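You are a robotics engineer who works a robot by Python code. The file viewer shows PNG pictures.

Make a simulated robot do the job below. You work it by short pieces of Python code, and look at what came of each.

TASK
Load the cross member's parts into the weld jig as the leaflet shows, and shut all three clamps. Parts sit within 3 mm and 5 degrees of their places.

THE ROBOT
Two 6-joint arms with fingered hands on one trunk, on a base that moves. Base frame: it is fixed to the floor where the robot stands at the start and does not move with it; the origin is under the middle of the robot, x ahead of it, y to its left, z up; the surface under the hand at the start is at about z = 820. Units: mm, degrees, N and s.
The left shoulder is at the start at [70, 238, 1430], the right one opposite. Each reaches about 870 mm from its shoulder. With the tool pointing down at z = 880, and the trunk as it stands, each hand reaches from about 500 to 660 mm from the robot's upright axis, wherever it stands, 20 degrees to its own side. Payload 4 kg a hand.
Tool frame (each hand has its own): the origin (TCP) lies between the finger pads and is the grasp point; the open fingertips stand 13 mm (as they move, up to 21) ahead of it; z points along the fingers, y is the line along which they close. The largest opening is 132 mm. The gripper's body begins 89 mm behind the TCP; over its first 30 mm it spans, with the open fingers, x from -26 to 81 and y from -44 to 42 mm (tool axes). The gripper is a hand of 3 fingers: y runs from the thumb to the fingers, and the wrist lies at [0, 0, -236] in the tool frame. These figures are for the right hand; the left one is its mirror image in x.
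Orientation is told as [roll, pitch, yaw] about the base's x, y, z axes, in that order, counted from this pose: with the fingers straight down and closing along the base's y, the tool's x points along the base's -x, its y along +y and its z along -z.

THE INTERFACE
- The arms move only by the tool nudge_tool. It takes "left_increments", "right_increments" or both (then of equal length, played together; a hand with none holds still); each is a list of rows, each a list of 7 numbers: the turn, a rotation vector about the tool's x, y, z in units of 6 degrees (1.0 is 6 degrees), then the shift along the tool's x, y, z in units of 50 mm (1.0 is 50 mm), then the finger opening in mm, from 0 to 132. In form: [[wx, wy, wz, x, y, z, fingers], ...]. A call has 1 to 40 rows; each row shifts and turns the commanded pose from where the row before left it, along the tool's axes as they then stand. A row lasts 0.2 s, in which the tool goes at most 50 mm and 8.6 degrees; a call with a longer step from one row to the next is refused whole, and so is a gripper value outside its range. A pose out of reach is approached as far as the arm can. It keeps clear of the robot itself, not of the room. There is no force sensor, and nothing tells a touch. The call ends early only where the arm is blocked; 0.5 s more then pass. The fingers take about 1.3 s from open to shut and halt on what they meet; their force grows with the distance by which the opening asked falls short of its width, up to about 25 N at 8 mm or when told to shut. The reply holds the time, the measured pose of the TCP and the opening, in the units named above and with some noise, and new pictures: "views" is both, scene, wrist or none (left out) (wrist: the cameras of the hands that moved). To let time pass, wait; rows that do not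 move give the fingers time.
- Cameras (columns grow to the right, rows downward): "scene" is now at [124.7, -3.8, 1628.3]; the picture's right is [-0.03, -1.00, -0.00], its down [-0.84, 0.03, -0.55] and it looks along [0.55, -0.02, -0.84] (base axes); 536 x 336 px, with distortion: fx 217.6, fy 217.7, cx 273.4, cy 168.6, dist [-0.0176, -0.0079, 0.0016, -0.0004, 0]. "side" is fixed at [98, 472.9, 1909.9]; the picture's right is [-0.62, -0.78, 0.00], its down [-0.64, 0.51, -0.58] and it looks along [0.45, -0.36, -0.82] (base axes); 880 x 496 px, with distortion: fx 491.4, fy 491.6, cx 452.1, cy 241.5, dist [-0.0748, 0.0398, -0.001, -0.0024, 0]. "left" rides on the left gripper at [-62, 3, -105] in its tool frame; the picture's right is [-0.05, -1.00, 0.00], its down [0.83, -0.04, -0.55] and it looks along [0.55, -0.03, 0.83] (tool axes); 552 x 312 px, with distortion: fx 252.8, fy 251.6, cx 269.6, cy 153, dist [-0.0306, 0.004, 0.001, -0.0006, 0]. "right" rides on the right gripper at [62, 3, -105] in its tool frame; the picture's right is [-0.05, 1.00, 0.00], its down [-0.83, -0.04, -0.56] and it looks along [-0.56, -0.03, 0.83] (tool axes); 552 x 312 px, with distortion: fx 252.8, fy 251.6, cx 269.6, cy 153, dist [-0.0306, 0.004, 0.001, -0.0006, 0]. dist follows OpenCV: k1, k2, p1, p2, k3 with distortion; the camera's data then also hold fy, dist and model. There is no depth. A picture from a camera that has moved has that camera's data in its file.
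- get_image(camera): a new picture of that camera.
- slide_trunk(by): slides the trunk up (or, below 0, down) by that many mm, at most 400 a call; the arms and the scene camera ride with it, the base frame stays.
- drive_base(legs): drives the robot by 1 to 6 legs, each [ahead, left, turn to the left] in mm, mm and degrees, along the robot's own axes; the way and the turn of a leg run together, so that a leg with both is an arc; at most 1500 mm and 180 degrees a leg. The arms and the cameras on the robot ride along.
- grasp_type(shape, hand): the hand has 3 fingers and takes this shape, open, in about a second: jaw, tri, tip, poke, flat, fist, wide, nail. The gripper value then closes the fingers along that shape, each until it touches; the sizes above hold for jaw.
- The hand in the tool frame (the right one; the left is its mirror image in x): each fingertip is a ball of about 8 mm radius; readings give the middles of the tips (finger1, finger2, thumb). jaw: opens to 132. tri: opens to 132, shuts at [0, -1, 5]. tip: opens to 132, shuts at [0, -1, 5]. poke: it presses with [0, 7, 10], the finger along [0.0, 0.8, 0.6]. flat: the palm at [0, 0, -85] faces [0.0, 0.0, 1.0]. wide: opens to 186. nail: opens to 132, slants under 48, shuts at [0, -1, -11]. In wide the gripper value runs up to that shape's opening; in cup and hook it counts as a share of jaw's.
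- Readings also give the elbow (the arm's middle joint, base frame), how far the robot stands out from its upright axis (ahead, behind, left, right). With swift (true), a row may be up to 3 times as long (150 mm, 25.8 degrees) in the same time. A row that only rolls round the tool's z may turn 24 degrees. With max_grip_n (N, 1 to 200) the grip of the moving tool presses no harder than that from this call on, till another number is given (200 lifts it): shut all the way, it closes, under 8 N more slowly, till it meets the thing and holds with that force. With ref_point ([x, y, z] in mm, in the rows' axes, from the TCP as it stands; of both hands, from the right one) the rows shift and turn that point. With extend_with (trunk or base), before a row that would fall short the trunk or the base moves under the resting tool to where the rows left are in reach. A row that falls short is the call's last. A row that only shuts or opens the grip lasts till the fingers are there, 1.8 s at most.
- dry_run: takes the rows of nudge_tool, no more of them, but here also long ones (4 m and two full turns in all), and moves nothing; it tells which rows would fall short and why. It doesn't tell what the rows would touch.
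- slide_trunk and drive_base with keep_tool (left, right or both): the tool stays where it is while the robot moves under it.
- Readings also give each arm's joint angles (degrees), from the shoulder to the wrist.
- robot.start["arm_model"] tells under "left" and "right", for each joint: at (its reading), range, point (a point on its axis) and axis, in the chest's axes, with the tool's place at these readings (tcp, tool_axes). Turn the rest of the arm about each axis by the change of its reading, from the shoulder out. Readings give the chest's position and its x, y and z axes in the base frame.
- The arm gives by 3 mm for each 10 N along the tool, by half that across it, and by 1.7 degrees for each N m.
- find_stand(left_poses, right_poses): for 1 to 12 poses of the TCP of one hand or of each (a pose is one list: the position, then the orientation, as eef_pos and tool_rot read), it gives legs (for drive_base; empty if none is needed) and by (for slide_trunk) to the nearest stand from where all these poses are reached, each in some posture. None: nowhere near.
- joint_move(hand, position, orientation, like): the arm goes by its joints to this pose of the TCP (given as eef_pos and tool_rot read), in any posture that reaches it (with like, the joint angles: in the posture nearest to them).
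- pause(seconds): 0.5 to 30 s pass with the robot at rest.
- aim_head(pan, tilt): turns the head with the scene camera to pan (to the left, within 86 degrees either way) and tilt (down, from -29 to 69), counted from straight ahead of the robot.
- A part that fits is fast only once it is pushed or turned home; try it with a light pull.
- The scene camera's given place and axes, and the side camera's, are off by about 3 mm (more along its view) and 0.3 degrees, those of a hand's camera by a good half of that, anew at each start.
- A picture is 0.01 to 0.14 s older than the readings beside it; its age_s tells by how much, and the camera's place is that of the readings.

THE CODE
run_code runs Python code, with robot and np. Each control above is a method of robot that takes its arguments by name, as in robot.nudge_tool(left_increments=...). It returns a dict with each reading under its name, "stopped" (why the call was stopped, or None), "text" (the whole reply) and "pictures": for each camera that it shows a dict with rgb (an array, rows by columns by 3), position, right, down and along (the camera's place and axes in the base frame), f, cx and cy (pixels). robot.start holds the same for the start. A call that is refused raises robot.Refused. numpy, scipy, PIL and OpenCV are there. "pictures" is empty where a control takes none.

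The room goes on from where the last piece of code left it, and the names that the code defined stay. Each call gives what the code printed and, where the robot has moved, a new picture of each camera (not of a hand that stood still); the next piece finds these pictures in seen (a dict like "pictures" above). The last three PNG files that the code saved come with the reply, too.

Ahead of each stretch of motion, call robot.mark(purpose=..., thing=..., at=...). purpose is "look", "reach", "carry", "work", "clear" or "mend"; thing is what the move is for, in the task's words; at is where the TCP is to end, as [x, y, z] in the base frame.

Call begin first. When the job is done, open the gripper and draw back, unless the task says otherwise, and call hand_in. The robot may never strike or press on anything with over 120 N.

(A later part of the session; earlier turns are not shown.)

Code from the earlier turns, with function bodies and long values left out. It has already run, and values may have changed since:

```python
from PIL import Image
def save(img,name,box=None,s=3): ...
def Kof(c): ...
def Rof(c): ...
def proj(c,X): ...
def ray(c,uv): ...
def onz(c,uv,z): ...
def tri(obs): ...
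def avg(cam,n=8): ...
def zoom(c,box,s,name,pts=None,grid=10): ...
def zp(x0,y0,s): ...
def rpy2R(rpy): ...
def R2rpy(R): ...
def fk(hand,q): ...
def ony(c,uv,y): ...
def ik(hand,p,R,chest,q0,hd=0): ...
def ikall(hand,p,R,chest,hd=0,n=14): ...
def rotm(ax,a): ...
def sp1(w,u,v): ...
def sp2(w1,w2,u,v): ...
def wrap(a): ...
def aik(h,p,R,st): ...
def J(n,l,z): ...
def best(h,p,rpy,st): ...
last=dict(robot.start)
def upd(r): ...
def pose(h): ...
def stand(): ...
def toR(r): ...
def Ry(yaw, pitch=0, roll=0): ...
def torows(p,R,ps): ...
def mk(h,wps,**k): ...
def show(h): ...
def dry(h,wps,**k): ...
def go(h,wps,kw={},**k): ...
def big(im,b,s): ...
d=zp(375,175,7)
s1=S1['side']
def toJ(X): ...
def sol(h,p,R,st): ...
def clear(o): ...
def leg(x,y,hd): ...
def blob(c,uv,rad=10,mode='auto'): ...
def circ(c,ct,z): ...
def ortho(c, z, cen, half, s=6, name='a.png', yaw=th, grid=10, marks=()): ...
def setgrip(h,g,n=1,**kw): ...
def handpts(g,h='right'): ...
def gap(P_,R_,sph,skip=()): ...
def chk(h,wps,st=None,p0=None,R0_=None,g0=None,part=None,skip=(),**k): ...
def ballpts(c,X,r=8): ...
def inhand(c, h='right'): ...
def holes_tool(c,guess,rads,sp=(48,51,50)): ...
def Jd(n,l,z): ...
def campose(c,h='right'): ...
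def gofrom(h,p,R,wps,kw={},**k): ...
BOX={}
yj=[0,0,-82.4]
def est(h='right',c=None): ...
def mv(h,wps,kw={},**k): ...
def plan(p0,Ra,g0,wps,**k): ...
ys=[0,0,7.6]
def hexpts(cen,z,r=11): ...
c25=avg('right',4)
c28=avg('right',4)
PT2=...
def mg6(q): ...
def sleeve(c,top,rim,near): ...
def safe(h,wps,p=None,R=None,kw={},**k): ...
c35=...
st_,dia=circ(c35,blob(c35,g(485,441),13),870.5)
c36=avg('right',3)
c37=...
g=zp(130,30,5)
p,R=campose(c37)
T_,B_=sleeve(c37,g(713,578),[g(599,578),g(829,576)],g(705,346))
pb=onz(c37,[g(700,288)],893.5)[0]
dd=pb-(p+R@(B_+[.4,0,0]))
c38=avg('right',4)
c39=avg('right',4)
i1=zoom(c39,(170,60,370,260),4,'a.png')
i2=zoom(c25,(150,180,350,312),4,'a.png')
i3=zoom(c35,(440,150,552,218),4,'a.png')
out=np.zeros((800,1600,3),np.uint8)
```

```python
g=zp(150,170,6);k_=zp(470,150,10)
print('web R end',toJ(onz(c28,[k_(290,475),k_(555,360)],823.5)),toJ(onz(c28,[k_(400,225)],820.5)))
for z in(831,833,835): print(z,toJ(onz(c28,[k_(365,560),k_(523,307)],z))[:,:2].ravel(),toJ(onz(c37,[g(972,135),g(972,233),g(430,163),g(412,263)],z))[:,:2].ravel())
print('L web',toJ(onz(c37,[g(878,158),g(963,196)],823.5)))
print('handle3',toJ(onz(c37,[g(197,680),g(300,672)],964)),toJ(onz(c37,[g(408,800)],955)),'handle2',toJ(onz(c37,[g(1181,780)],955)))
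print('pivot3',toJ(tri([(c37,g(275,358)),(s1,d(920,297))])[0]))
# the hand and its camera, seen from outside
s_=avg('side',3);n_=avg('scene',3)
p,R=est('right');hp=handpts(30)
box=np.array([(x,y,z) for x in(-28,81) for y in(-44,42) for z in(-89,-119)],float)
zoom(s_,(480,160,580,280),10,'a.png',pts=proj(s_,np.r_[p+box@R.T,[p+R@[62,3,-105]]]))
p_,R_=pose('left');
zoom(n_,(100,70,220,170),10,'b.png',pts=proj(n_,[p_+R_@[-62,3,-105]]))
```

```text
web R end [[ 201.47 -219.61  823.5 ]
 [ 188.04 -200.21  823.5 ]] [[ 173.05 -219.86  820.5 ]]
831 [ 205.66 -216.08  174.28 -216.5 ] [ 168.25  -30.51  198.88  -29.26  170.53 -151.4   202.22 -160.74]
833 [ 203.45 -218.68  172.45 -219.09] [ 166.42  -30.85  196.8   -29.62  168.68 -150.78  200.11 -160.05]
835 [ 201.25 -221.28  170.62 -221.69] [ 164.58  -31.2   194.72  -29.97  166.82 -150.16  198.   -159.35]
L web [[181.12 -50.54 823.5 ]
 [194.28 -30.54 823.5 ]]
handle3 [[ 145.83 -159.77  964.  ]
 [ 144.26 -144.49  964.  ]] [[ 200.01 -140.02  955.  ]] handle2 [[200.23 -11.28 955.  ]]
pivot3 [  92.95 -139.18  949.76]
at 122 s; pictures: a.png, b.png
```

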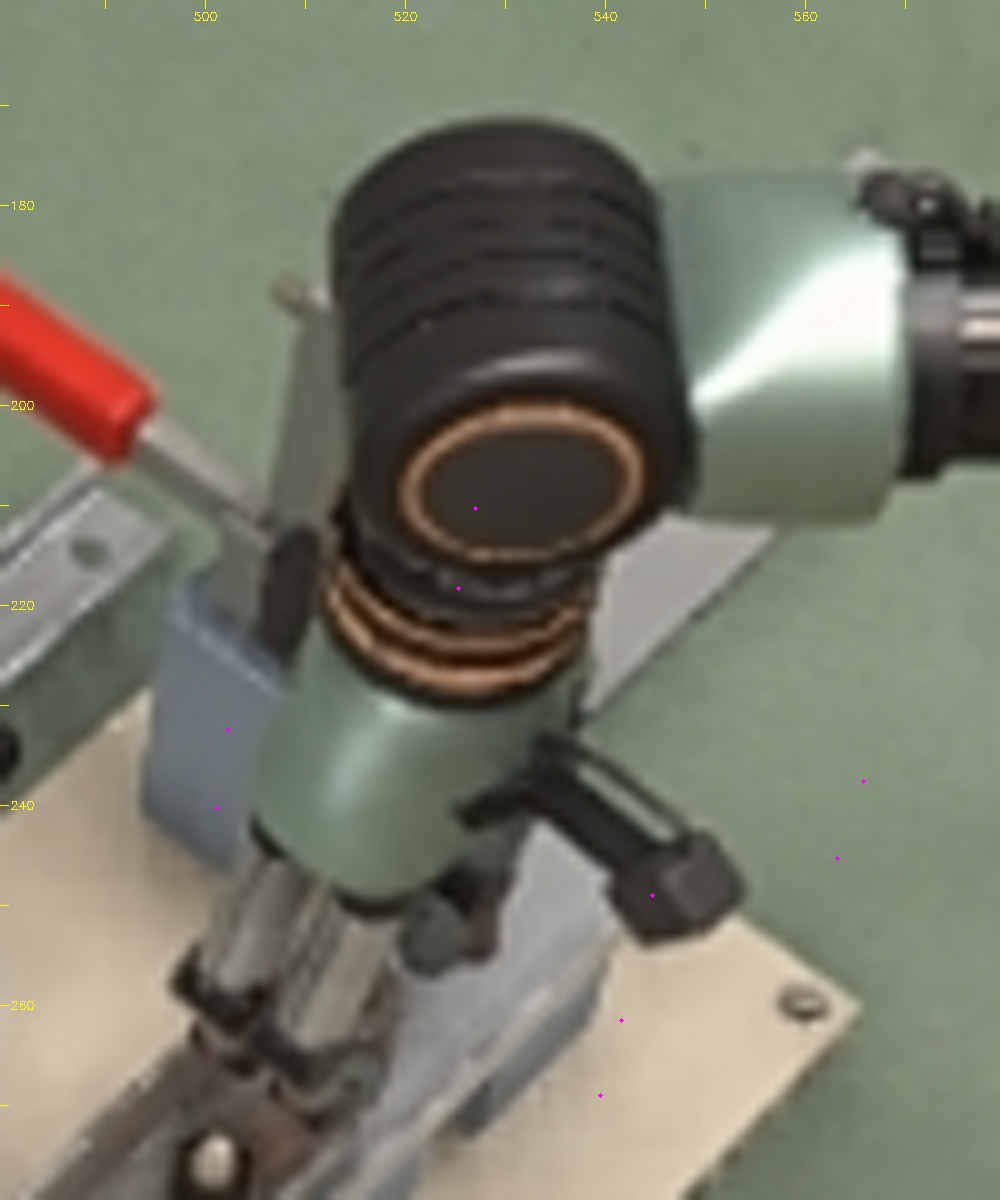

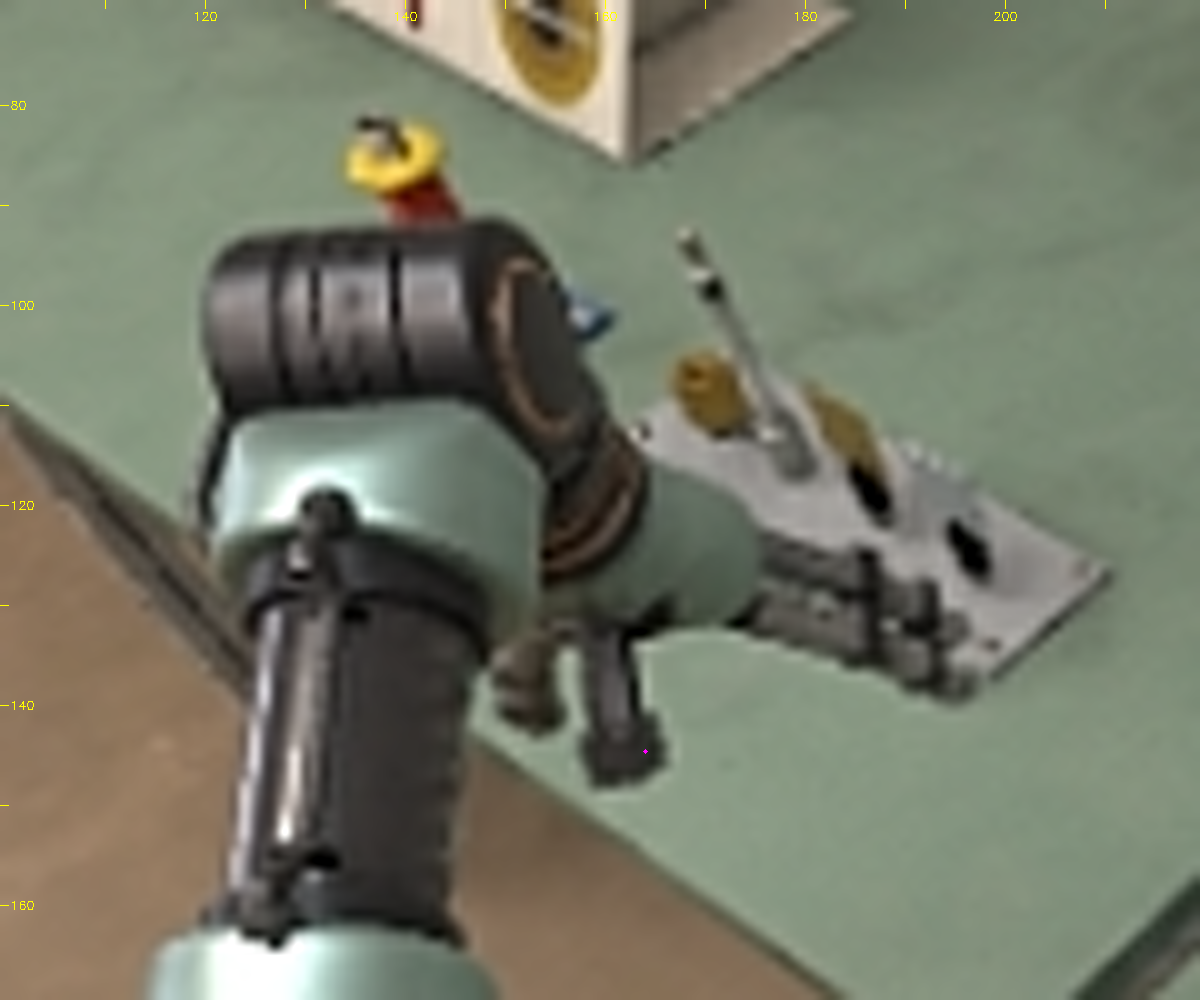

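```python
for i,l_ in enumerate((151,0,-151)):
    BOX['handle%d'%i]=((105,214),(l_-11,l_+11),(938,980))
BOX['sleeveL']=((-11,11),(62,86),(893,924));BOX['sleeveR']=((-11,11),(-88,-64),(893,924))
_hp=handpts
def handpts(g,h='right'):
    a_=_hp(g,h);s=1 if h=='right' else -1;a_[-2]=(s*69,3,-115,16);return a_
yS=[0,0,-81.1]
wS=[(J(1,-77,958),None,None,16),(J(0,-85,972),[0,0,-40],None),(J(10,-90,975),yS,46),(J(165,-100,960),None,None),(J(184,-104,890),None,None,24)]
chk('right',wS,blend=30,acc=10)
print('down');chk('right',[(J(184,-104,834),None,None)],p0=J(184,-104,890),R0_=yS,g0=46,v=16)
stp=np.array([(x,y,z,0) for x in np.linspace(-116,74,39) for y in(-16,0,16) for z in(14,1)],float)
wB=[(J(184,-104,885),None,None,14),(J(243,-98,915),None,None,25),(J(243,-104,1005),None,None),(J(170,-275,1005),yj,None),(J(30,-290,935),None,None),(J(-50,-205,955),None,None),(J(-52,-100,962),None,None),(J(-48,15,962),None,None),(J(1,20,958),None,None,14)]
print('back');chk('right',wB,p0=J(184,-104,834),R0_=yS,g0=27,part=stp,blend=30,v=32,acc=6)
```

```text
[  1. -79. 934.] (24, 153) (1, 'sleeveR') 
[  1. -78. 949.] (22, 166) (9, 'pin-75') 
[  1. -78. 958.] (21, 174) (12, 'pin-75') 
[  1. -79. 960.] (21, 175) (13, 'pin-75') 
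[  1. -79. 962.] (21, 176) (15, 'pin-75') 
[  1. -80. 964.] (21, 178) (16, 'pin-75') 
[  0. -82. 966.] (21, 179) (17, 'pin-75') 
[  0. -83. 968.] (21, 181) (18, 'pin-75') 
[  1. -84. 970.] (21, 182) (19, 'pin-75') 
[  2. -85. 972.] (21, 182) (25, 'pin-75') 
[  3. -86. 973.] (21, 183) (27, 'pin-75') 
[  5. -87. 973.] (21, 183) (29, 'pin-75') 
[  6. -88. 974.] (21, 183) (30, 'pin-75') 
[  8. -89. 974.] (21, 183) (29, 'pin-75') 
[ 14. -90. 975.] (21, 181) (26, 'pin-75') 
[ 55. -93. 971.] (22, 170) (25, 'pad1') 
[ 95. -95. 967.] (23, 159) (19, 'arm1') 
[132. -98. 963.] (24, 154) (22, 'handle2') 
[ 158. -100.  954.] (26, 149) (20, 'handle2') 
[ 171. -101.  936.] (29, 136) (17, 'handle2') 
[ 178. -103.  913.] (33, 120) (16, 'handle2') 
[ 182. -104.  897.] (36, 110) (15, 'handle2') 
[ 184. -104.  890.] (37, 105) (13, 'handle2') 
down
[ 184. -104.  882.] (39, 100) (10, 'handle2') 
[ 184. -104.  868.] (41, 91) (8, 'handle2') 
[ 184. -104.  855.] (36, 84) (8, 'handle2') 
[ 184. -104.  841.] (30, 77) (8, 'handle2') 
[ 184. -104.  834.] (27, 74) (8, 'handle2') 
back
[ 184. -104.  841.] (30, 77) (8, 'handle2') (57, 'post1')
[ 184. -104.  853.] (35, 83) (8, 'handle2') (57, 'post1')
[ 184. -104.  867.] (40, 90) (8, 'handle2') (58, 'post1')
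[ 188. -104.  880.] (39, 100) (9, 'handle2') (59, 'handle2')
[ 198. -103.  891.] (38, 112) (15, 'handle2') (48, 'handle2')
[ 216. -101.  901.] (37, 128) (22, 'handle2') (38, 'handle2')
[235. -99. 917.] (33, 147) (29, 'handle2') (23, 'handle2')
[ 243. -100.  941.] (34, 164) (29, 'handle2') (14, 'handle2')
[ 243. -102.  972.] (28, 180) (29, 'handle2') (14, 'handle2')
[ 239. -113. 1000.] (24, 196) (23, 'handle2') (11, 'handle2')
[ 227. -141. 1005.] (24, 202) (12, 'handle2') (11, 'handle2')
[ 215. -169. 1005.] (25, 209) (13, 'handle2') (11, 'handle2')
[ 203. -198. 1005.] (28, 219) (25, 'handle2') (11, 'handle2')
[ 191. -227. 1005.] (32, 229) (48, 'handle2') (11, 'handle2')
[ 178. -255. 1005.] (38, 237) (75, 'handle2') (22, 'handle2')
[ 156. -275.  998.] (47, 233) (83, 'arm2') (39, 'handle2')
[ 128. -279.  984.] (37, 218) (63, 'arm2') (43, 'handle2')
[ 101. -282.  970.] (28, 205) (49, 'arm2') (44, 'cheek2')
[  73. -285.  956.] (20, 197) (46, 'arm2') (46, 'post2')
[  45. -287.  943.] (14, 192) (44, 'pad2') (44, 'post2')
[  17. -275.  939.] (10, 186) (32, 'pad2') (36, 'chan')
[  -5. -253.  944.] (9, 178) (20, 'pad2') (24, 'chan')
[ -26. -231.  949.] (12, 177) (31, 'pad2') (28, 'chan')
[ -44. -206.  954.] (17, 178) (34, 'pad2') (31, 'pin-125')
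[ -51. -176.  957.] (24, 177) (23, 'pad2') (33, 'sleeveR')
[ -51. -145.  959.] (23, 177) (23, 'pad2') (31, 'pin-75')
[ -52. -114.  961.] (23, 183) (27, 'pad2') (28, 'U')
[-51. -83. 962.] (21, 192) (22, 'pin-75') (29, 'U')
[-50. -52. 962.] (17, 203) (22, 'pin-75') (29, 'U')
[-49. -25. 962.] (14, 197) (28, 'U') (29, 'U')
[-48.  -3. 962.] (13, 195) (28, 'U') (28, 'U')
[-42.  11. 961.] (13, 191) (27, 'U') (22, 'pin-75')
[-30.  17. 960.] (13, 184) (26, 'U') (11, 'pin-75')
[-16.  18. 959.] (13, 177) (20, 'pad1') (5, 'pin75')
[ -5.  19. 958.] (13, 171) (9, 'pad1') (4, 'pin75')
[  1.  20. 958.] (14, 168) (4, 'pad1') (4, 'pin75')
at 122 s; pictures: none, as the robot has not moved
```

```python
robot.mark(purpose='reach',thing='top strap',at=[float(v) for v in J(184,-104,834)])
wS=[(J(1,-77,960),None,None,16),(J(22,-88,975),yS,46),(J(165,-99,962),None,None),(J(184,-103,890),None,None,24)]
if safe('right',wS,blend=30,acc=10):
    c40=avg('right',4);print(toJ(campose(c40)[0]),R2rpy(campose(c40)[1]),last['right_fingertips'])
    zoom(c40,(0,0,552,312),2.8,'a.png')
    s_=avg('side',3);zoom(s_,(410,140,540,280),9,'b.png')
```

```text
right [690.1 -53.5 888.2] [ -0.1   0.  -80.7] w 46.2 q [ 16.5  27.9   0.   58.3  27.4 -78.1  21.2] chest [  22.6  -47.  1478.8] t 127.4
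  rows 23 J [ 183.58 -101.89  888.2 ] aim [ 184. -103.  890.]
[ 184.7  -102.14  889.36] [  0.06   0.03 -80.81] [[12.3, 31.4, 4.6], [-11.5, 31.5, 4.8], [-1.0, -32.4, 5.0]]
at 127 s; pictures: scene, right, side, a.png, b.png
```

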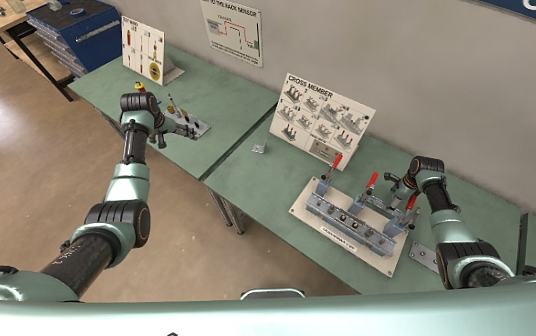

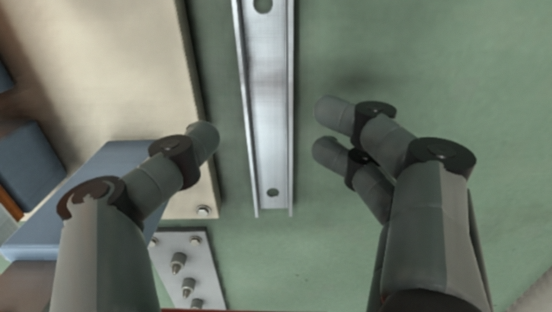

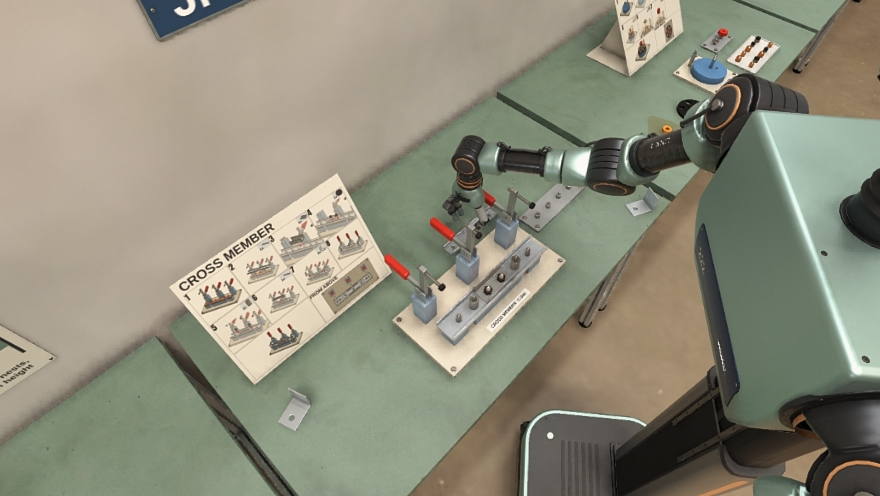

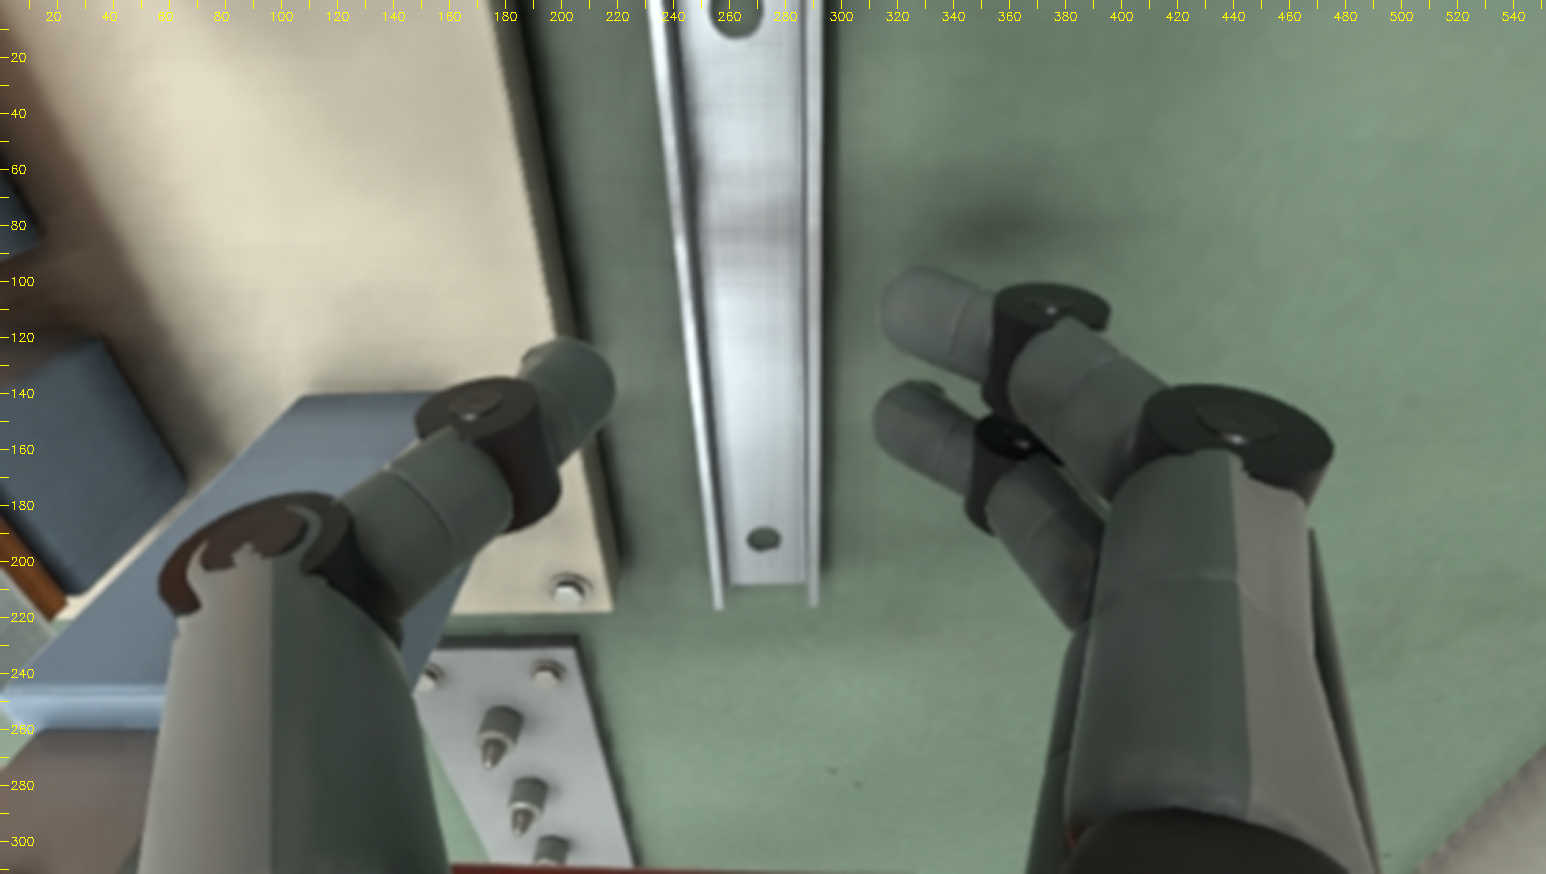

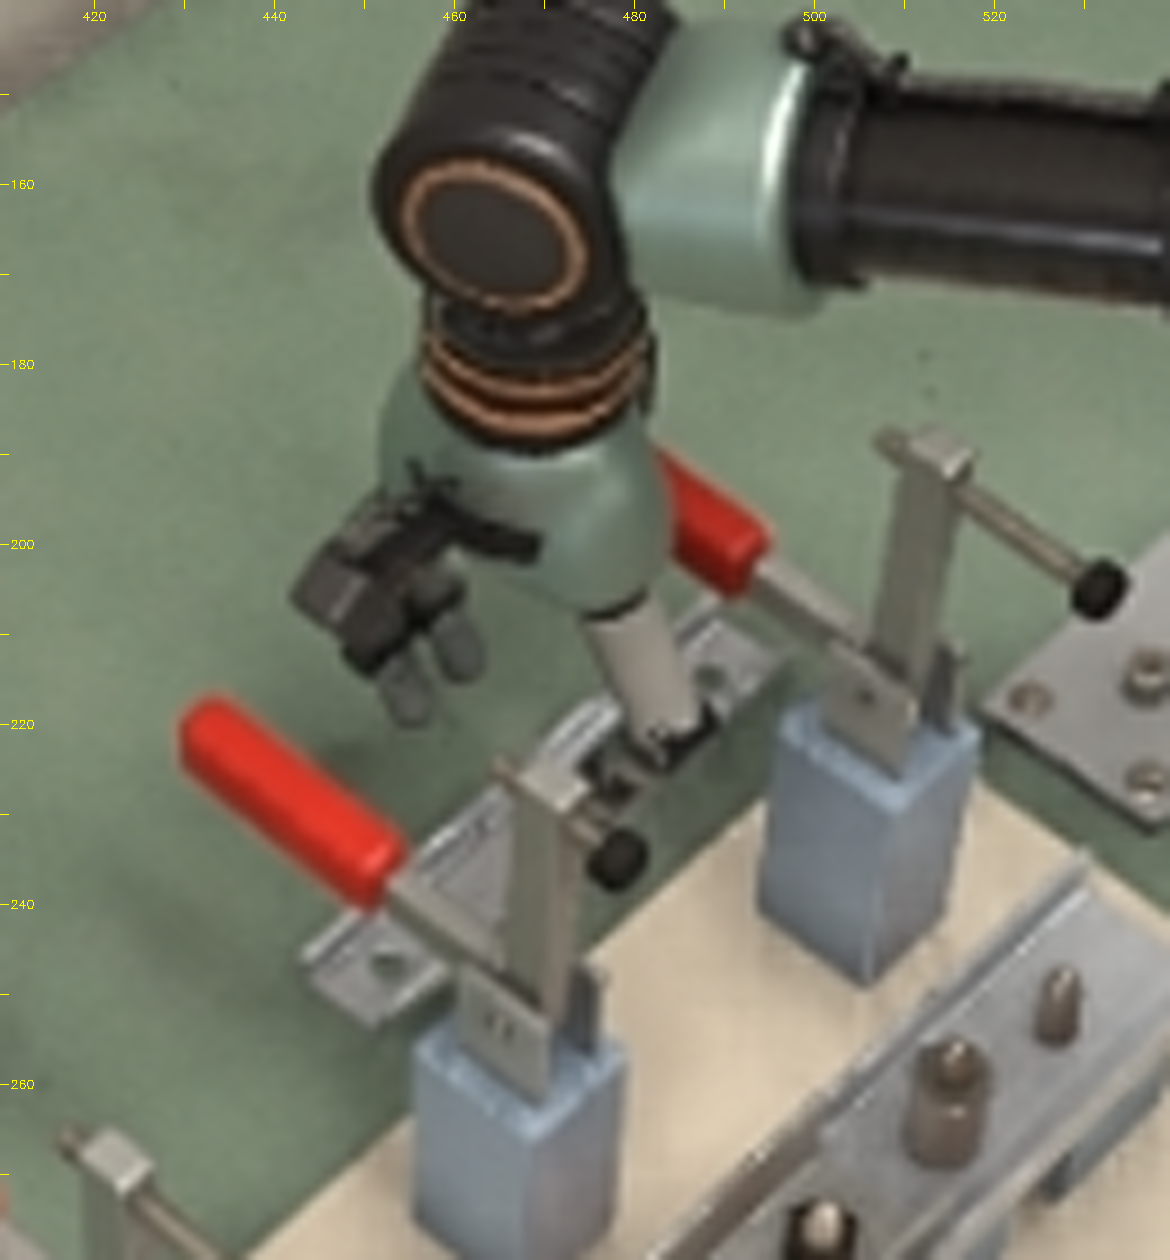

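```python
e=zp(0,0,2.8);p,R=campose(c40)
for z in(822,823.5,825):
    hR,dR=circ(c40,blob(c40,e(764,539),9),z);hL=onz(c40,[e(710,8),e(764,8),e(737,39)],z);print(z,toJ(hR),dR,toJ(hL).ravel(),'end',toJ(onz(c40,[e(730,585),e(806,583)],z))[:,:2].ravel())
for z in(831,833,835): print(z,toJ(onz(c40,[e(713,609),e(819,606),e(646,0),e(822,0)],z))[:,:2].ravel())
for z in(830,833,836): print('plate',z,toJ(onz(c40,[e(495,0),e(612,611)],z))[:,:2].ravel())
print('plate bottom',toJ(onz(c40,[e(520,0),e(620,565)],820.5))[:,:2].ravel())
print('post',toJ(onz(c40,[e(300,395)],833)),'handle',toJ(onz(c40,[e(460,865),e(640,868)],945)))
```

```text
822 [ 184.77 -198.82  822.  ] 10.740643355243888 [176.01 -47.48 822.   187.4  -47.75 822.   181.48 -53.49 822.  ] end [ 172.69 -219.52  198.8  -219.18]
823.5 [ 184.78 -197.44  823.5 ] 10.647192282011002 [176.09 -47.42 823.5  187.38 -47.69 823.5  181.51 -53.37 823.5 ] end [ 172.8  -217.96  198.69 -217.62]
825 [ 184.79 -196.06  825.  ] 10.553741208552657 [176.18 -47.36 825.   187.37 -47.62 825.   181.55 -53.26 825.  ] end [ 172.92 -216.4   198.58 -216.07]
831 [ 167.18 -221.44  202.65 -220.84  163.87  -45.37  198.88  -46.2 ]
833 [ 167.41 -219.22  202.44 -218.63  164.14  -45.3   198.72  -46.12]
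835 [ 167.63 -217.    202.24 -216.42  164.41  -45.24  198.56  -46.05]
plate 830 [ 133.42  -44.46  132.84 -222.8 ]
plate 833 [ 134.38  -44.38  133.81 -219.46]
plate 836 [ 135.34  -44.3   134.78 -216.13]
plate bottom [ 135.71  -44.89  135.66 -210.62]
post [[  61.29 -133.68  833.  ]] handle [[ 139.99 -149.    945.  ]
 [ 166.33 -150.08  945.  ]]
at 127 s; pictures: none, as the robot has not moved
```

```python
p,R=campose(c40);p[2]=888.8
gofrom('right',p,R,[(J(183.2,-103.8,870),[0,0,-81.2],None,12),(J(183.2,-103.8,834.6),None,None,12)],acc=5,blend=5)
c_=avg('right',2);print(toJ(campose(c_)[0]))
setgrip('right',0,max_grip_n=200)
c41=avg('right',3);print(toJ(campose(c41)[0]));zoom(c41,(130,0,430,312),4.5,'a.png')
s_=avg('side',3);zoom(s_,(410,140,540,280),9,'b.png')
```

```text
right [689.9 -54.2 834.1] [ -0.2  -0.1 -81.3] w 46.5 q [ 22.6  24.4   0.   40.1  24.6 -66.6  16.2] chest [  22.5  -46.7 1478.8] t 128.9
  rows 6 J [ 183.29 -102.55  834.1 ] aim [ 183.2 -103.8  834.6]
[ 183.06 -102.76  834.79]
right [689.4 -54.2 833.6] [ -0.1  -0.1 -81.3] w 31.3 q [ 22.4  24.4   0.   40.3  24.5 -66.6  16.3] chest [  22.5  -47.  1478.8] t 130.4
  tips [[11.9, 22.5, 4.1], [-12.4, 23.8, 5.1], [-0.2, -22.5, 3.1]]
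[ 182.8  -104.47  834.65]
at 130 s; pictures: scene, right, side, a.png, b.png
```

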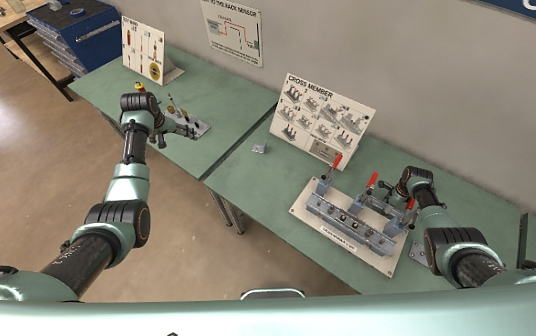

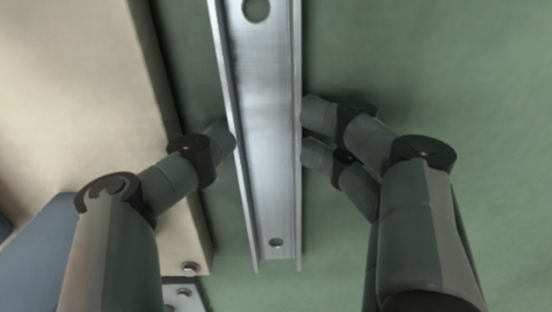

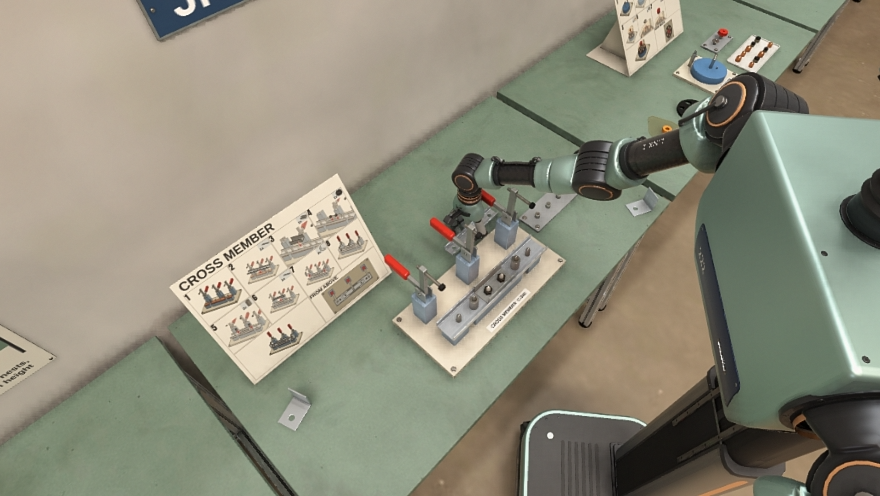

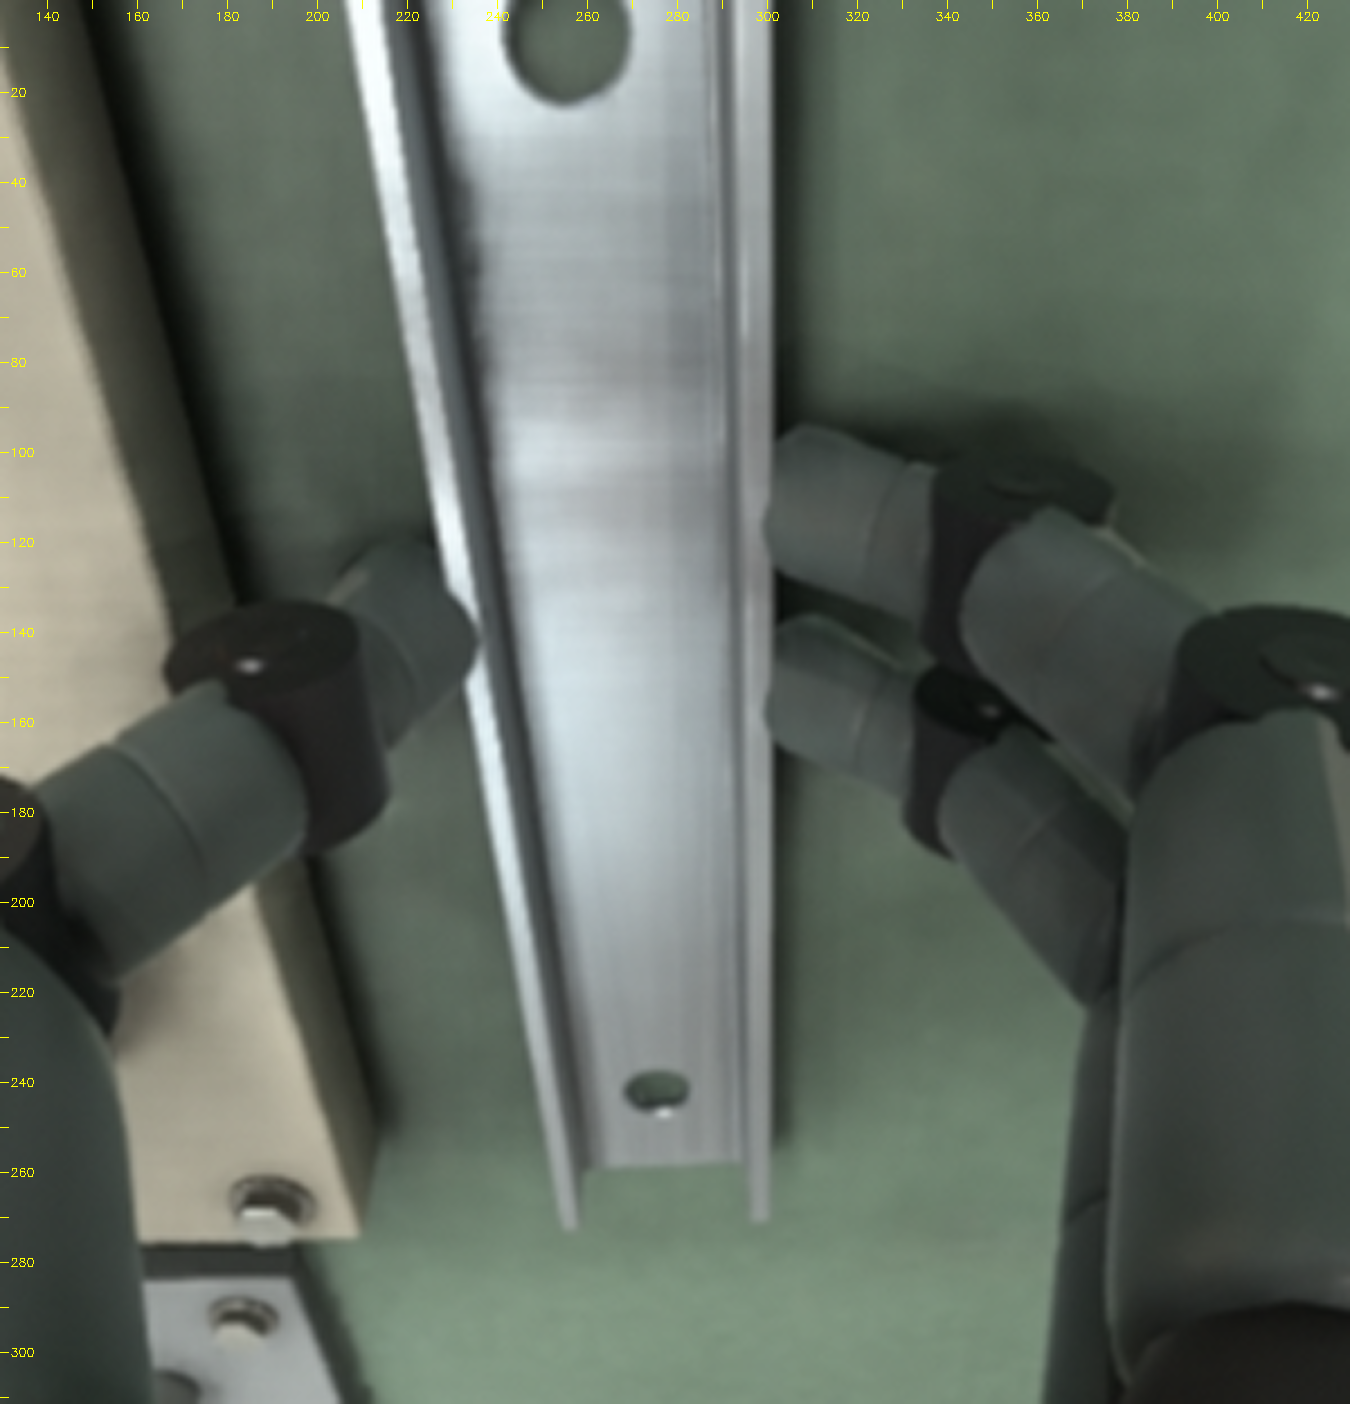

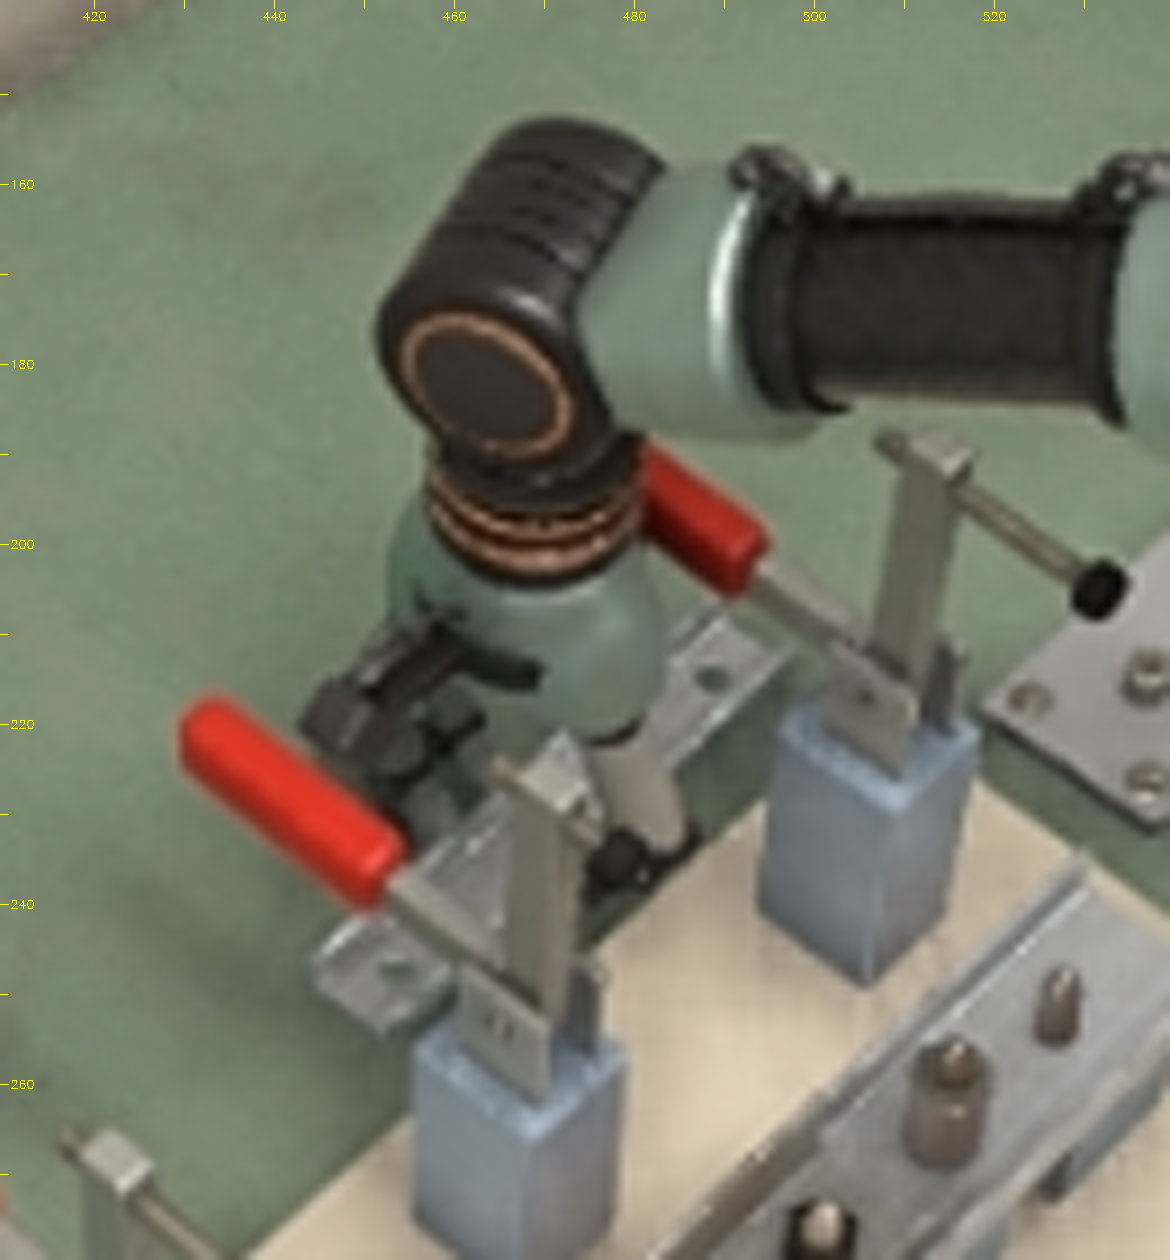

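```python
def strap_px(c):
    a_=blob(c,(255.5,9),17);b_=blob(c,(275.6,242),10)
    a_=a_[a_[:,1]>1.0];q=inhand(c)
    zs=np.arange(0,30,.25);Ls=[np.linalg.norm(circ(q,a_,z)[0]-circ(q,b_,z)[0]) for z in zs];z=np.interp(150,Ls,zs)
    return circ(q,a_,z),circ(q,b_,z),b_.mean(0)
print(strap_px(c41))
robot.mark(purpose='carry',thing='top strap',at=[float(v) for v in J(1,18,937)])
p,R=est('right',c41)
gofrom('right',p,R,[(p+[0,0,16],None,None,5)],acc=3)
c42=avg('right',3);print(strap_px(c42));zoom(c42,(130,0,430,312),4.5,'a.png');print(last['right_fingertips'])
```

```text
((array([55.28, -3.09, 11.72]), np.float64(11.556153129064894)), (array([-94.7 ,  -0.86,  11.72]), np.float64(10.372280161967879)), array([275.57, 241.97]))
right [688.9 -56.3 850.8] [ -0.1   0.2 -81.4] w 31.0 q [ 19.8  25.5   0.   47.1  25.5 -70.6  18.2] chest [  23.   -47.  1478.8] t 131.5
  rows 4 J [ 182.02 -104.5   850.8 ] aim [ 182.8  -103.48  850.12]
((array([55.65, -3.04, 10.11]), np.float64(10.695381301009757)), (array([-94.35,  -2.19,  10.11]), np.float64(17.805466798175093)), array([273.03, 245.68]))
[[11.9, 22.5, 4.1], [-12.4, 23.8, 5.1], [-0.2, -22.5, 3.1]]
at 132 s; pictures: scene, right, side, a.png
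```

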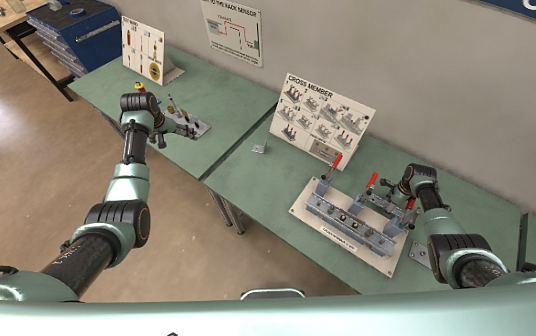

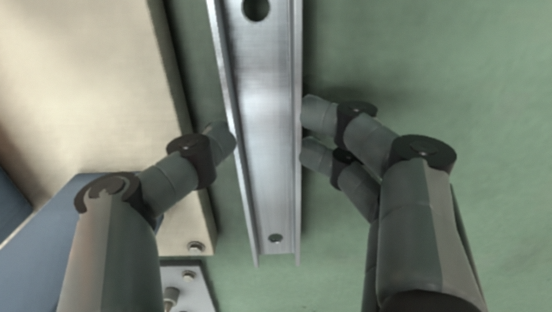

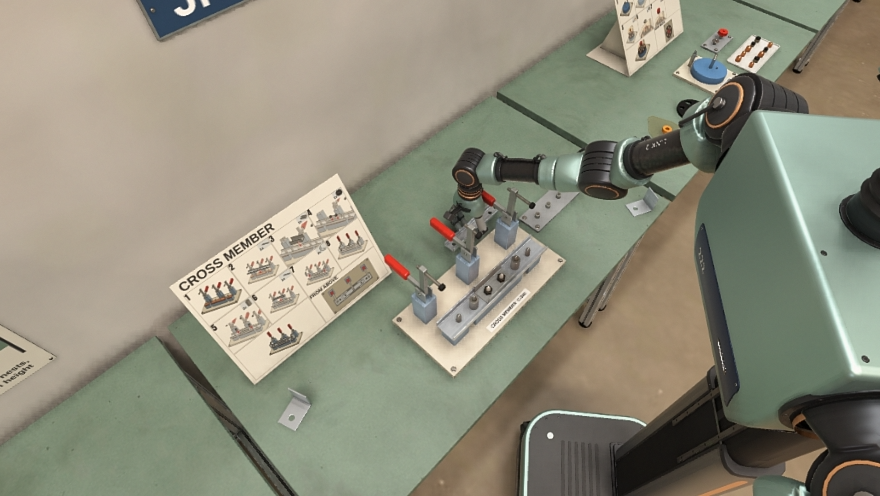

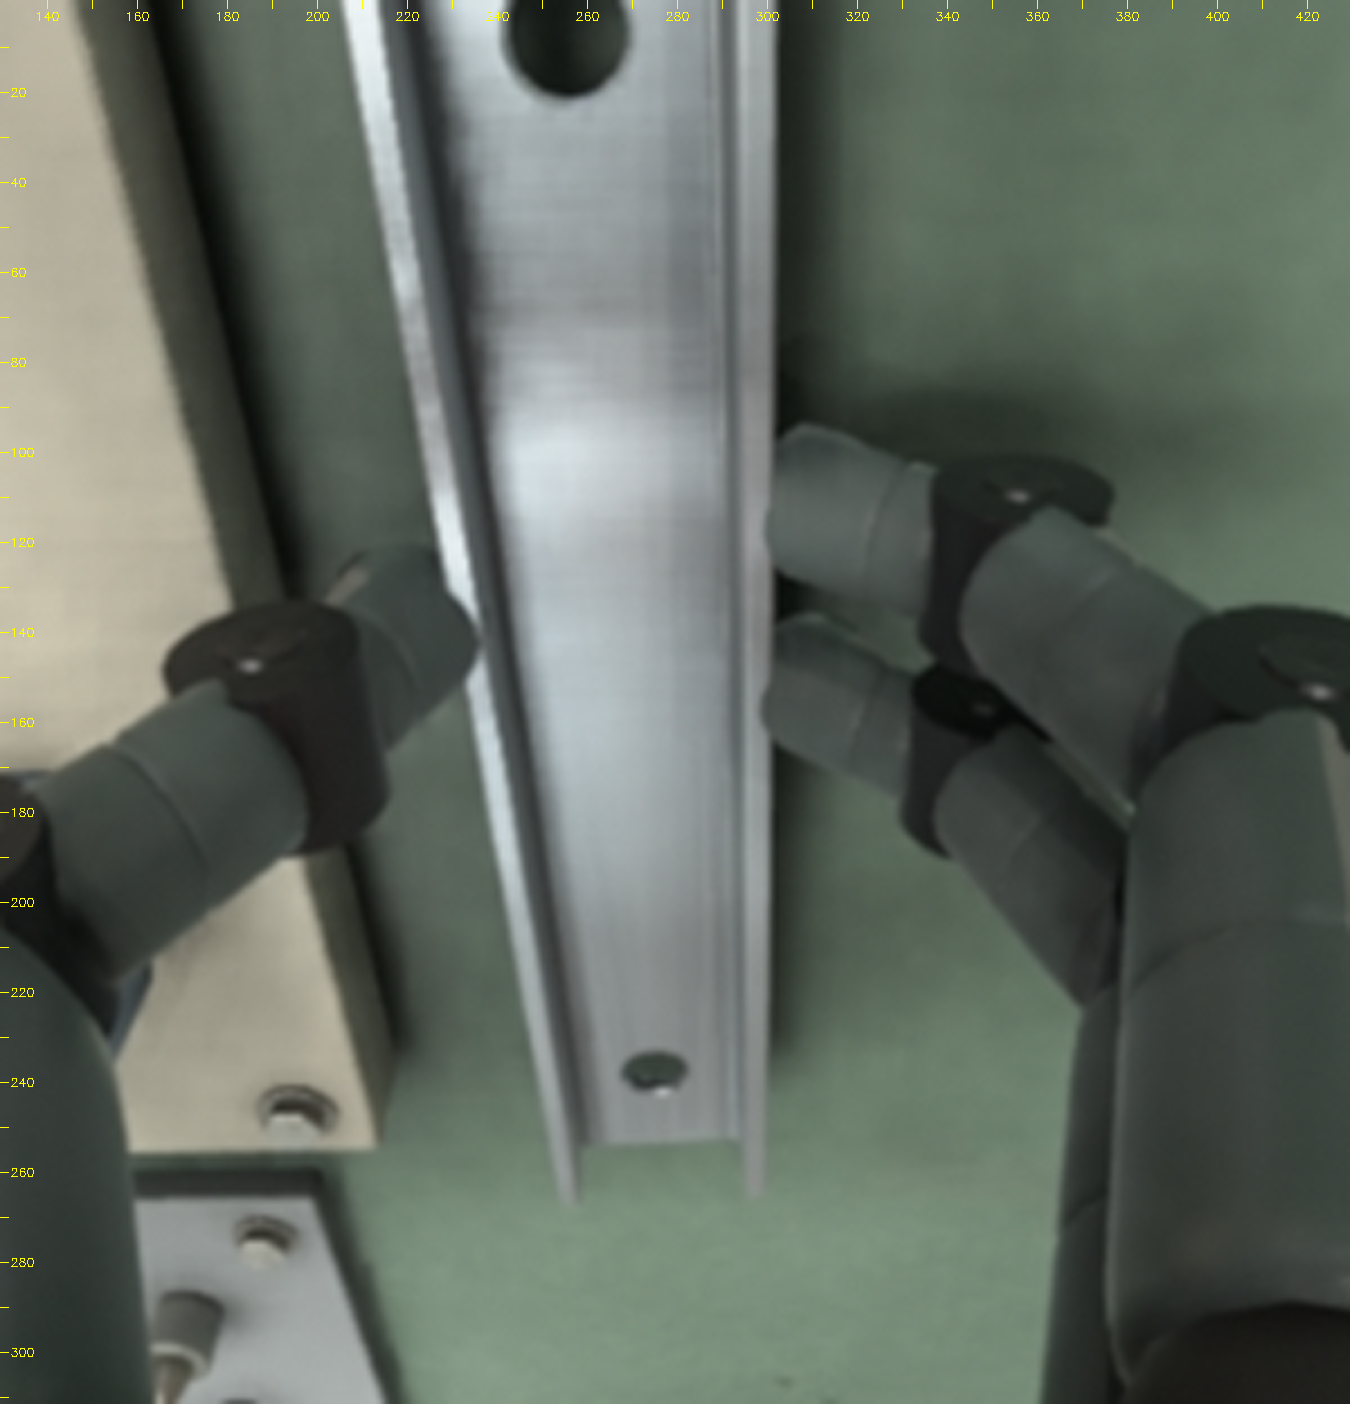

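```python
def farhole(c,guess=(275,237.5)): return blob(c,guess,7).mean(0)
print(farhole(c41,(275.6,242)),farhole(c42),last['clock'])
c_=avg('right',2);print(farhole(c_))
upd(robot.pause(seconds=0.7));c43=avg('right',2);print(farhole(c43),last['clock'],last['right_width'])
```

```text
[275.69 241.97] [275.02 237.52] 131.5
[275.11 237.47]
[274.98 237.38] 132.2 31.0
at 132 s; pictures: scene, side
```

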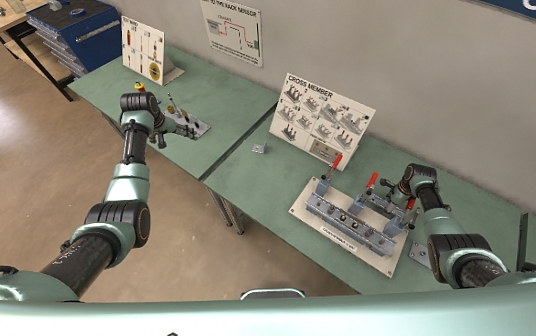

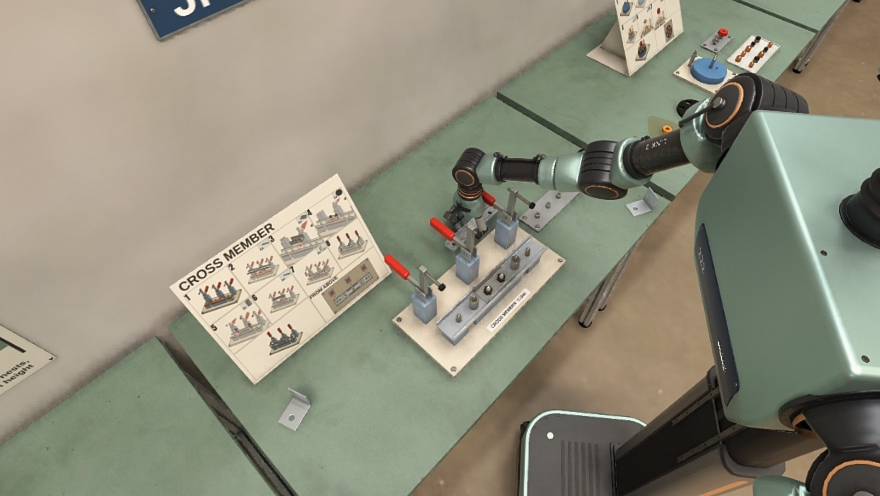

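```python
RS=Ry(-83.0,-2.7)
stp=np.array([(x,y,z-0.047*x,0) for x in np.linspace(-116,76,39) for y in(-19,0,16) for z in(14,1)],float)
p,R=est('right',c43)
wB=[(J(183,-104,885),None,None,14),(J(243,-98,915),None,None,22),(J(243,-104,1008),None,None),(J(170,-275,1008),Ry(-83,-1.5),None),(J(35,-290,938),RS,None),(J(-50,-205,957),None,None),(J(-52,-100,964),None,None),(J(-48,14,964),None,None),(J(1.5,18.7,959),None,None,14)]
chk('right',wB,g0=31,part=stp,blend=30,v=30,acc=5)
rows=torows(p,R,plan(p,R,0,wB,blend=30,v=30,acc=5));print(len(rows),robot.dry_run(right_increments=rows[:40])['text'])
```

```text
[ 182. -105.  857.] (38, 84) (7, 'handle2') (53, 'post1')
[ 183. -104.  868.] (41, 90) (7, 'handle2') (53, 'post1')
[ 185. -104.  881.] (39, 100) (9, 'handle2') (56, 'post1')
[ 196. -103.  892.] (38, 112) (15, 'handle2') (46, 'handle1')
[ 214. -101.  901.] (38, 126) (21, 'handle2') (37, 'handle1')
[232. -99. 913.] (34, 143) (29, 'handle2') (26, 'handle1')
[242. -99. 933.] (35, 159) (29, 'handle2') (13, 'handle2')
[ 243. -101.  960.] (30, 173) (29, 'handle2') (11, 'handle2')
[ 243. -104.  989.] (25, 189) (28, 'handle2') (10, 'handle2')
[ 235. -123. 1007.] (22, 201) (20, 'handle2') (12, 'handle2')
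[ 223. -150. 1008.] (23, 206) (15, 'handle2') (14, 'handle2')
[ 212. -177. 1008.] (25, 213) (20, 'handle2') (15, 'handle2')
[ 200. -204. 1008.] (28, 222) (31, 'handle2') (15, 'handle2')
[ 189. -231. 1008.] (32, 231) (53, 'handle2') (16, 'handle2')
[ 177. -257. 1007.] (37, 237) (79, 'handle2') (25, 'handle2')
[ 155. -275. 1000.] (45, 231) (82, 'arm2') (38, 'handle2')
[ 129. -280.  987.] (38, 216) (62, 'pad2') (42, 'handle2')
[ 104. -282.  974.] (30, 202) (47, 'arm2') (43, 'cheek2')
[  78. -285.  960.] (23, 192) (42, 'pad2') (45, 'cheek2')
[  51. -287.  947.] (18, 186) (39, 'pad2') (43, 'post2')
[  25. -278.  941.] (15, 182) (29, 'pad2') (38, 'chan')
[   3. -258.  945.] (14, 175) (14, 'pad2') (27, 'chan')
[ -17. -238.  950.] (15, 173) (22, 'pad2') (29, 'chan')
[ -37. -217.  954.] (18, 175) (37, 'pad2') (28, 'pin-125')
[ -49. -190.  958.] (23, 177) (25, 'pad2') (37, 'pin-125')
[ -51. -161.  960.] (23, 177) (22, 'pad2') (30, 'pin-75')
[ -51. -132.  962.] (23, 182) (22, 'pad2') (30, 'U')
[ -52. -103.  963.] (20, 190) (23, 'pin-75') (30, 'U')
[-51. -74. 964.] (15, 201) (22, 'pin-75') (31, 'U')
[-50. -45. 964.] (13, 200) (24, 'pin-75') (30, 'U')
[-49. -21. 964.] (11, 197) (29, 'U') (30, 'pin-75')
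[-48.  -1. 964.] (11, 196) (29, 'U') (28, 'pin75')
[-40.  11. 963.] (10, 192) (29, 'U') (20, 'pin75')
[-27.  16. 962.] (11, 185) (27, 'U') (10, 'pin75')
[-14.  17. 961.] (11, 178) (17, 'pad1') (7, 'pin-75')
[ -4.  18. 960.] (11, 173) (7, 'pad1') (6, 'pin-75')
[  1.  19. 959.] (11, 170) (3, 'pad1') (5, 'pin75')
37 every row is in reach
right fingertips at the last pose, as now bent (base frame): [[514.0, 58.0, 954.0], [517.0, 34.0, 955.0], [470.0, 40.0, 956.0]]
at 132 s; pictures: scene, side
```

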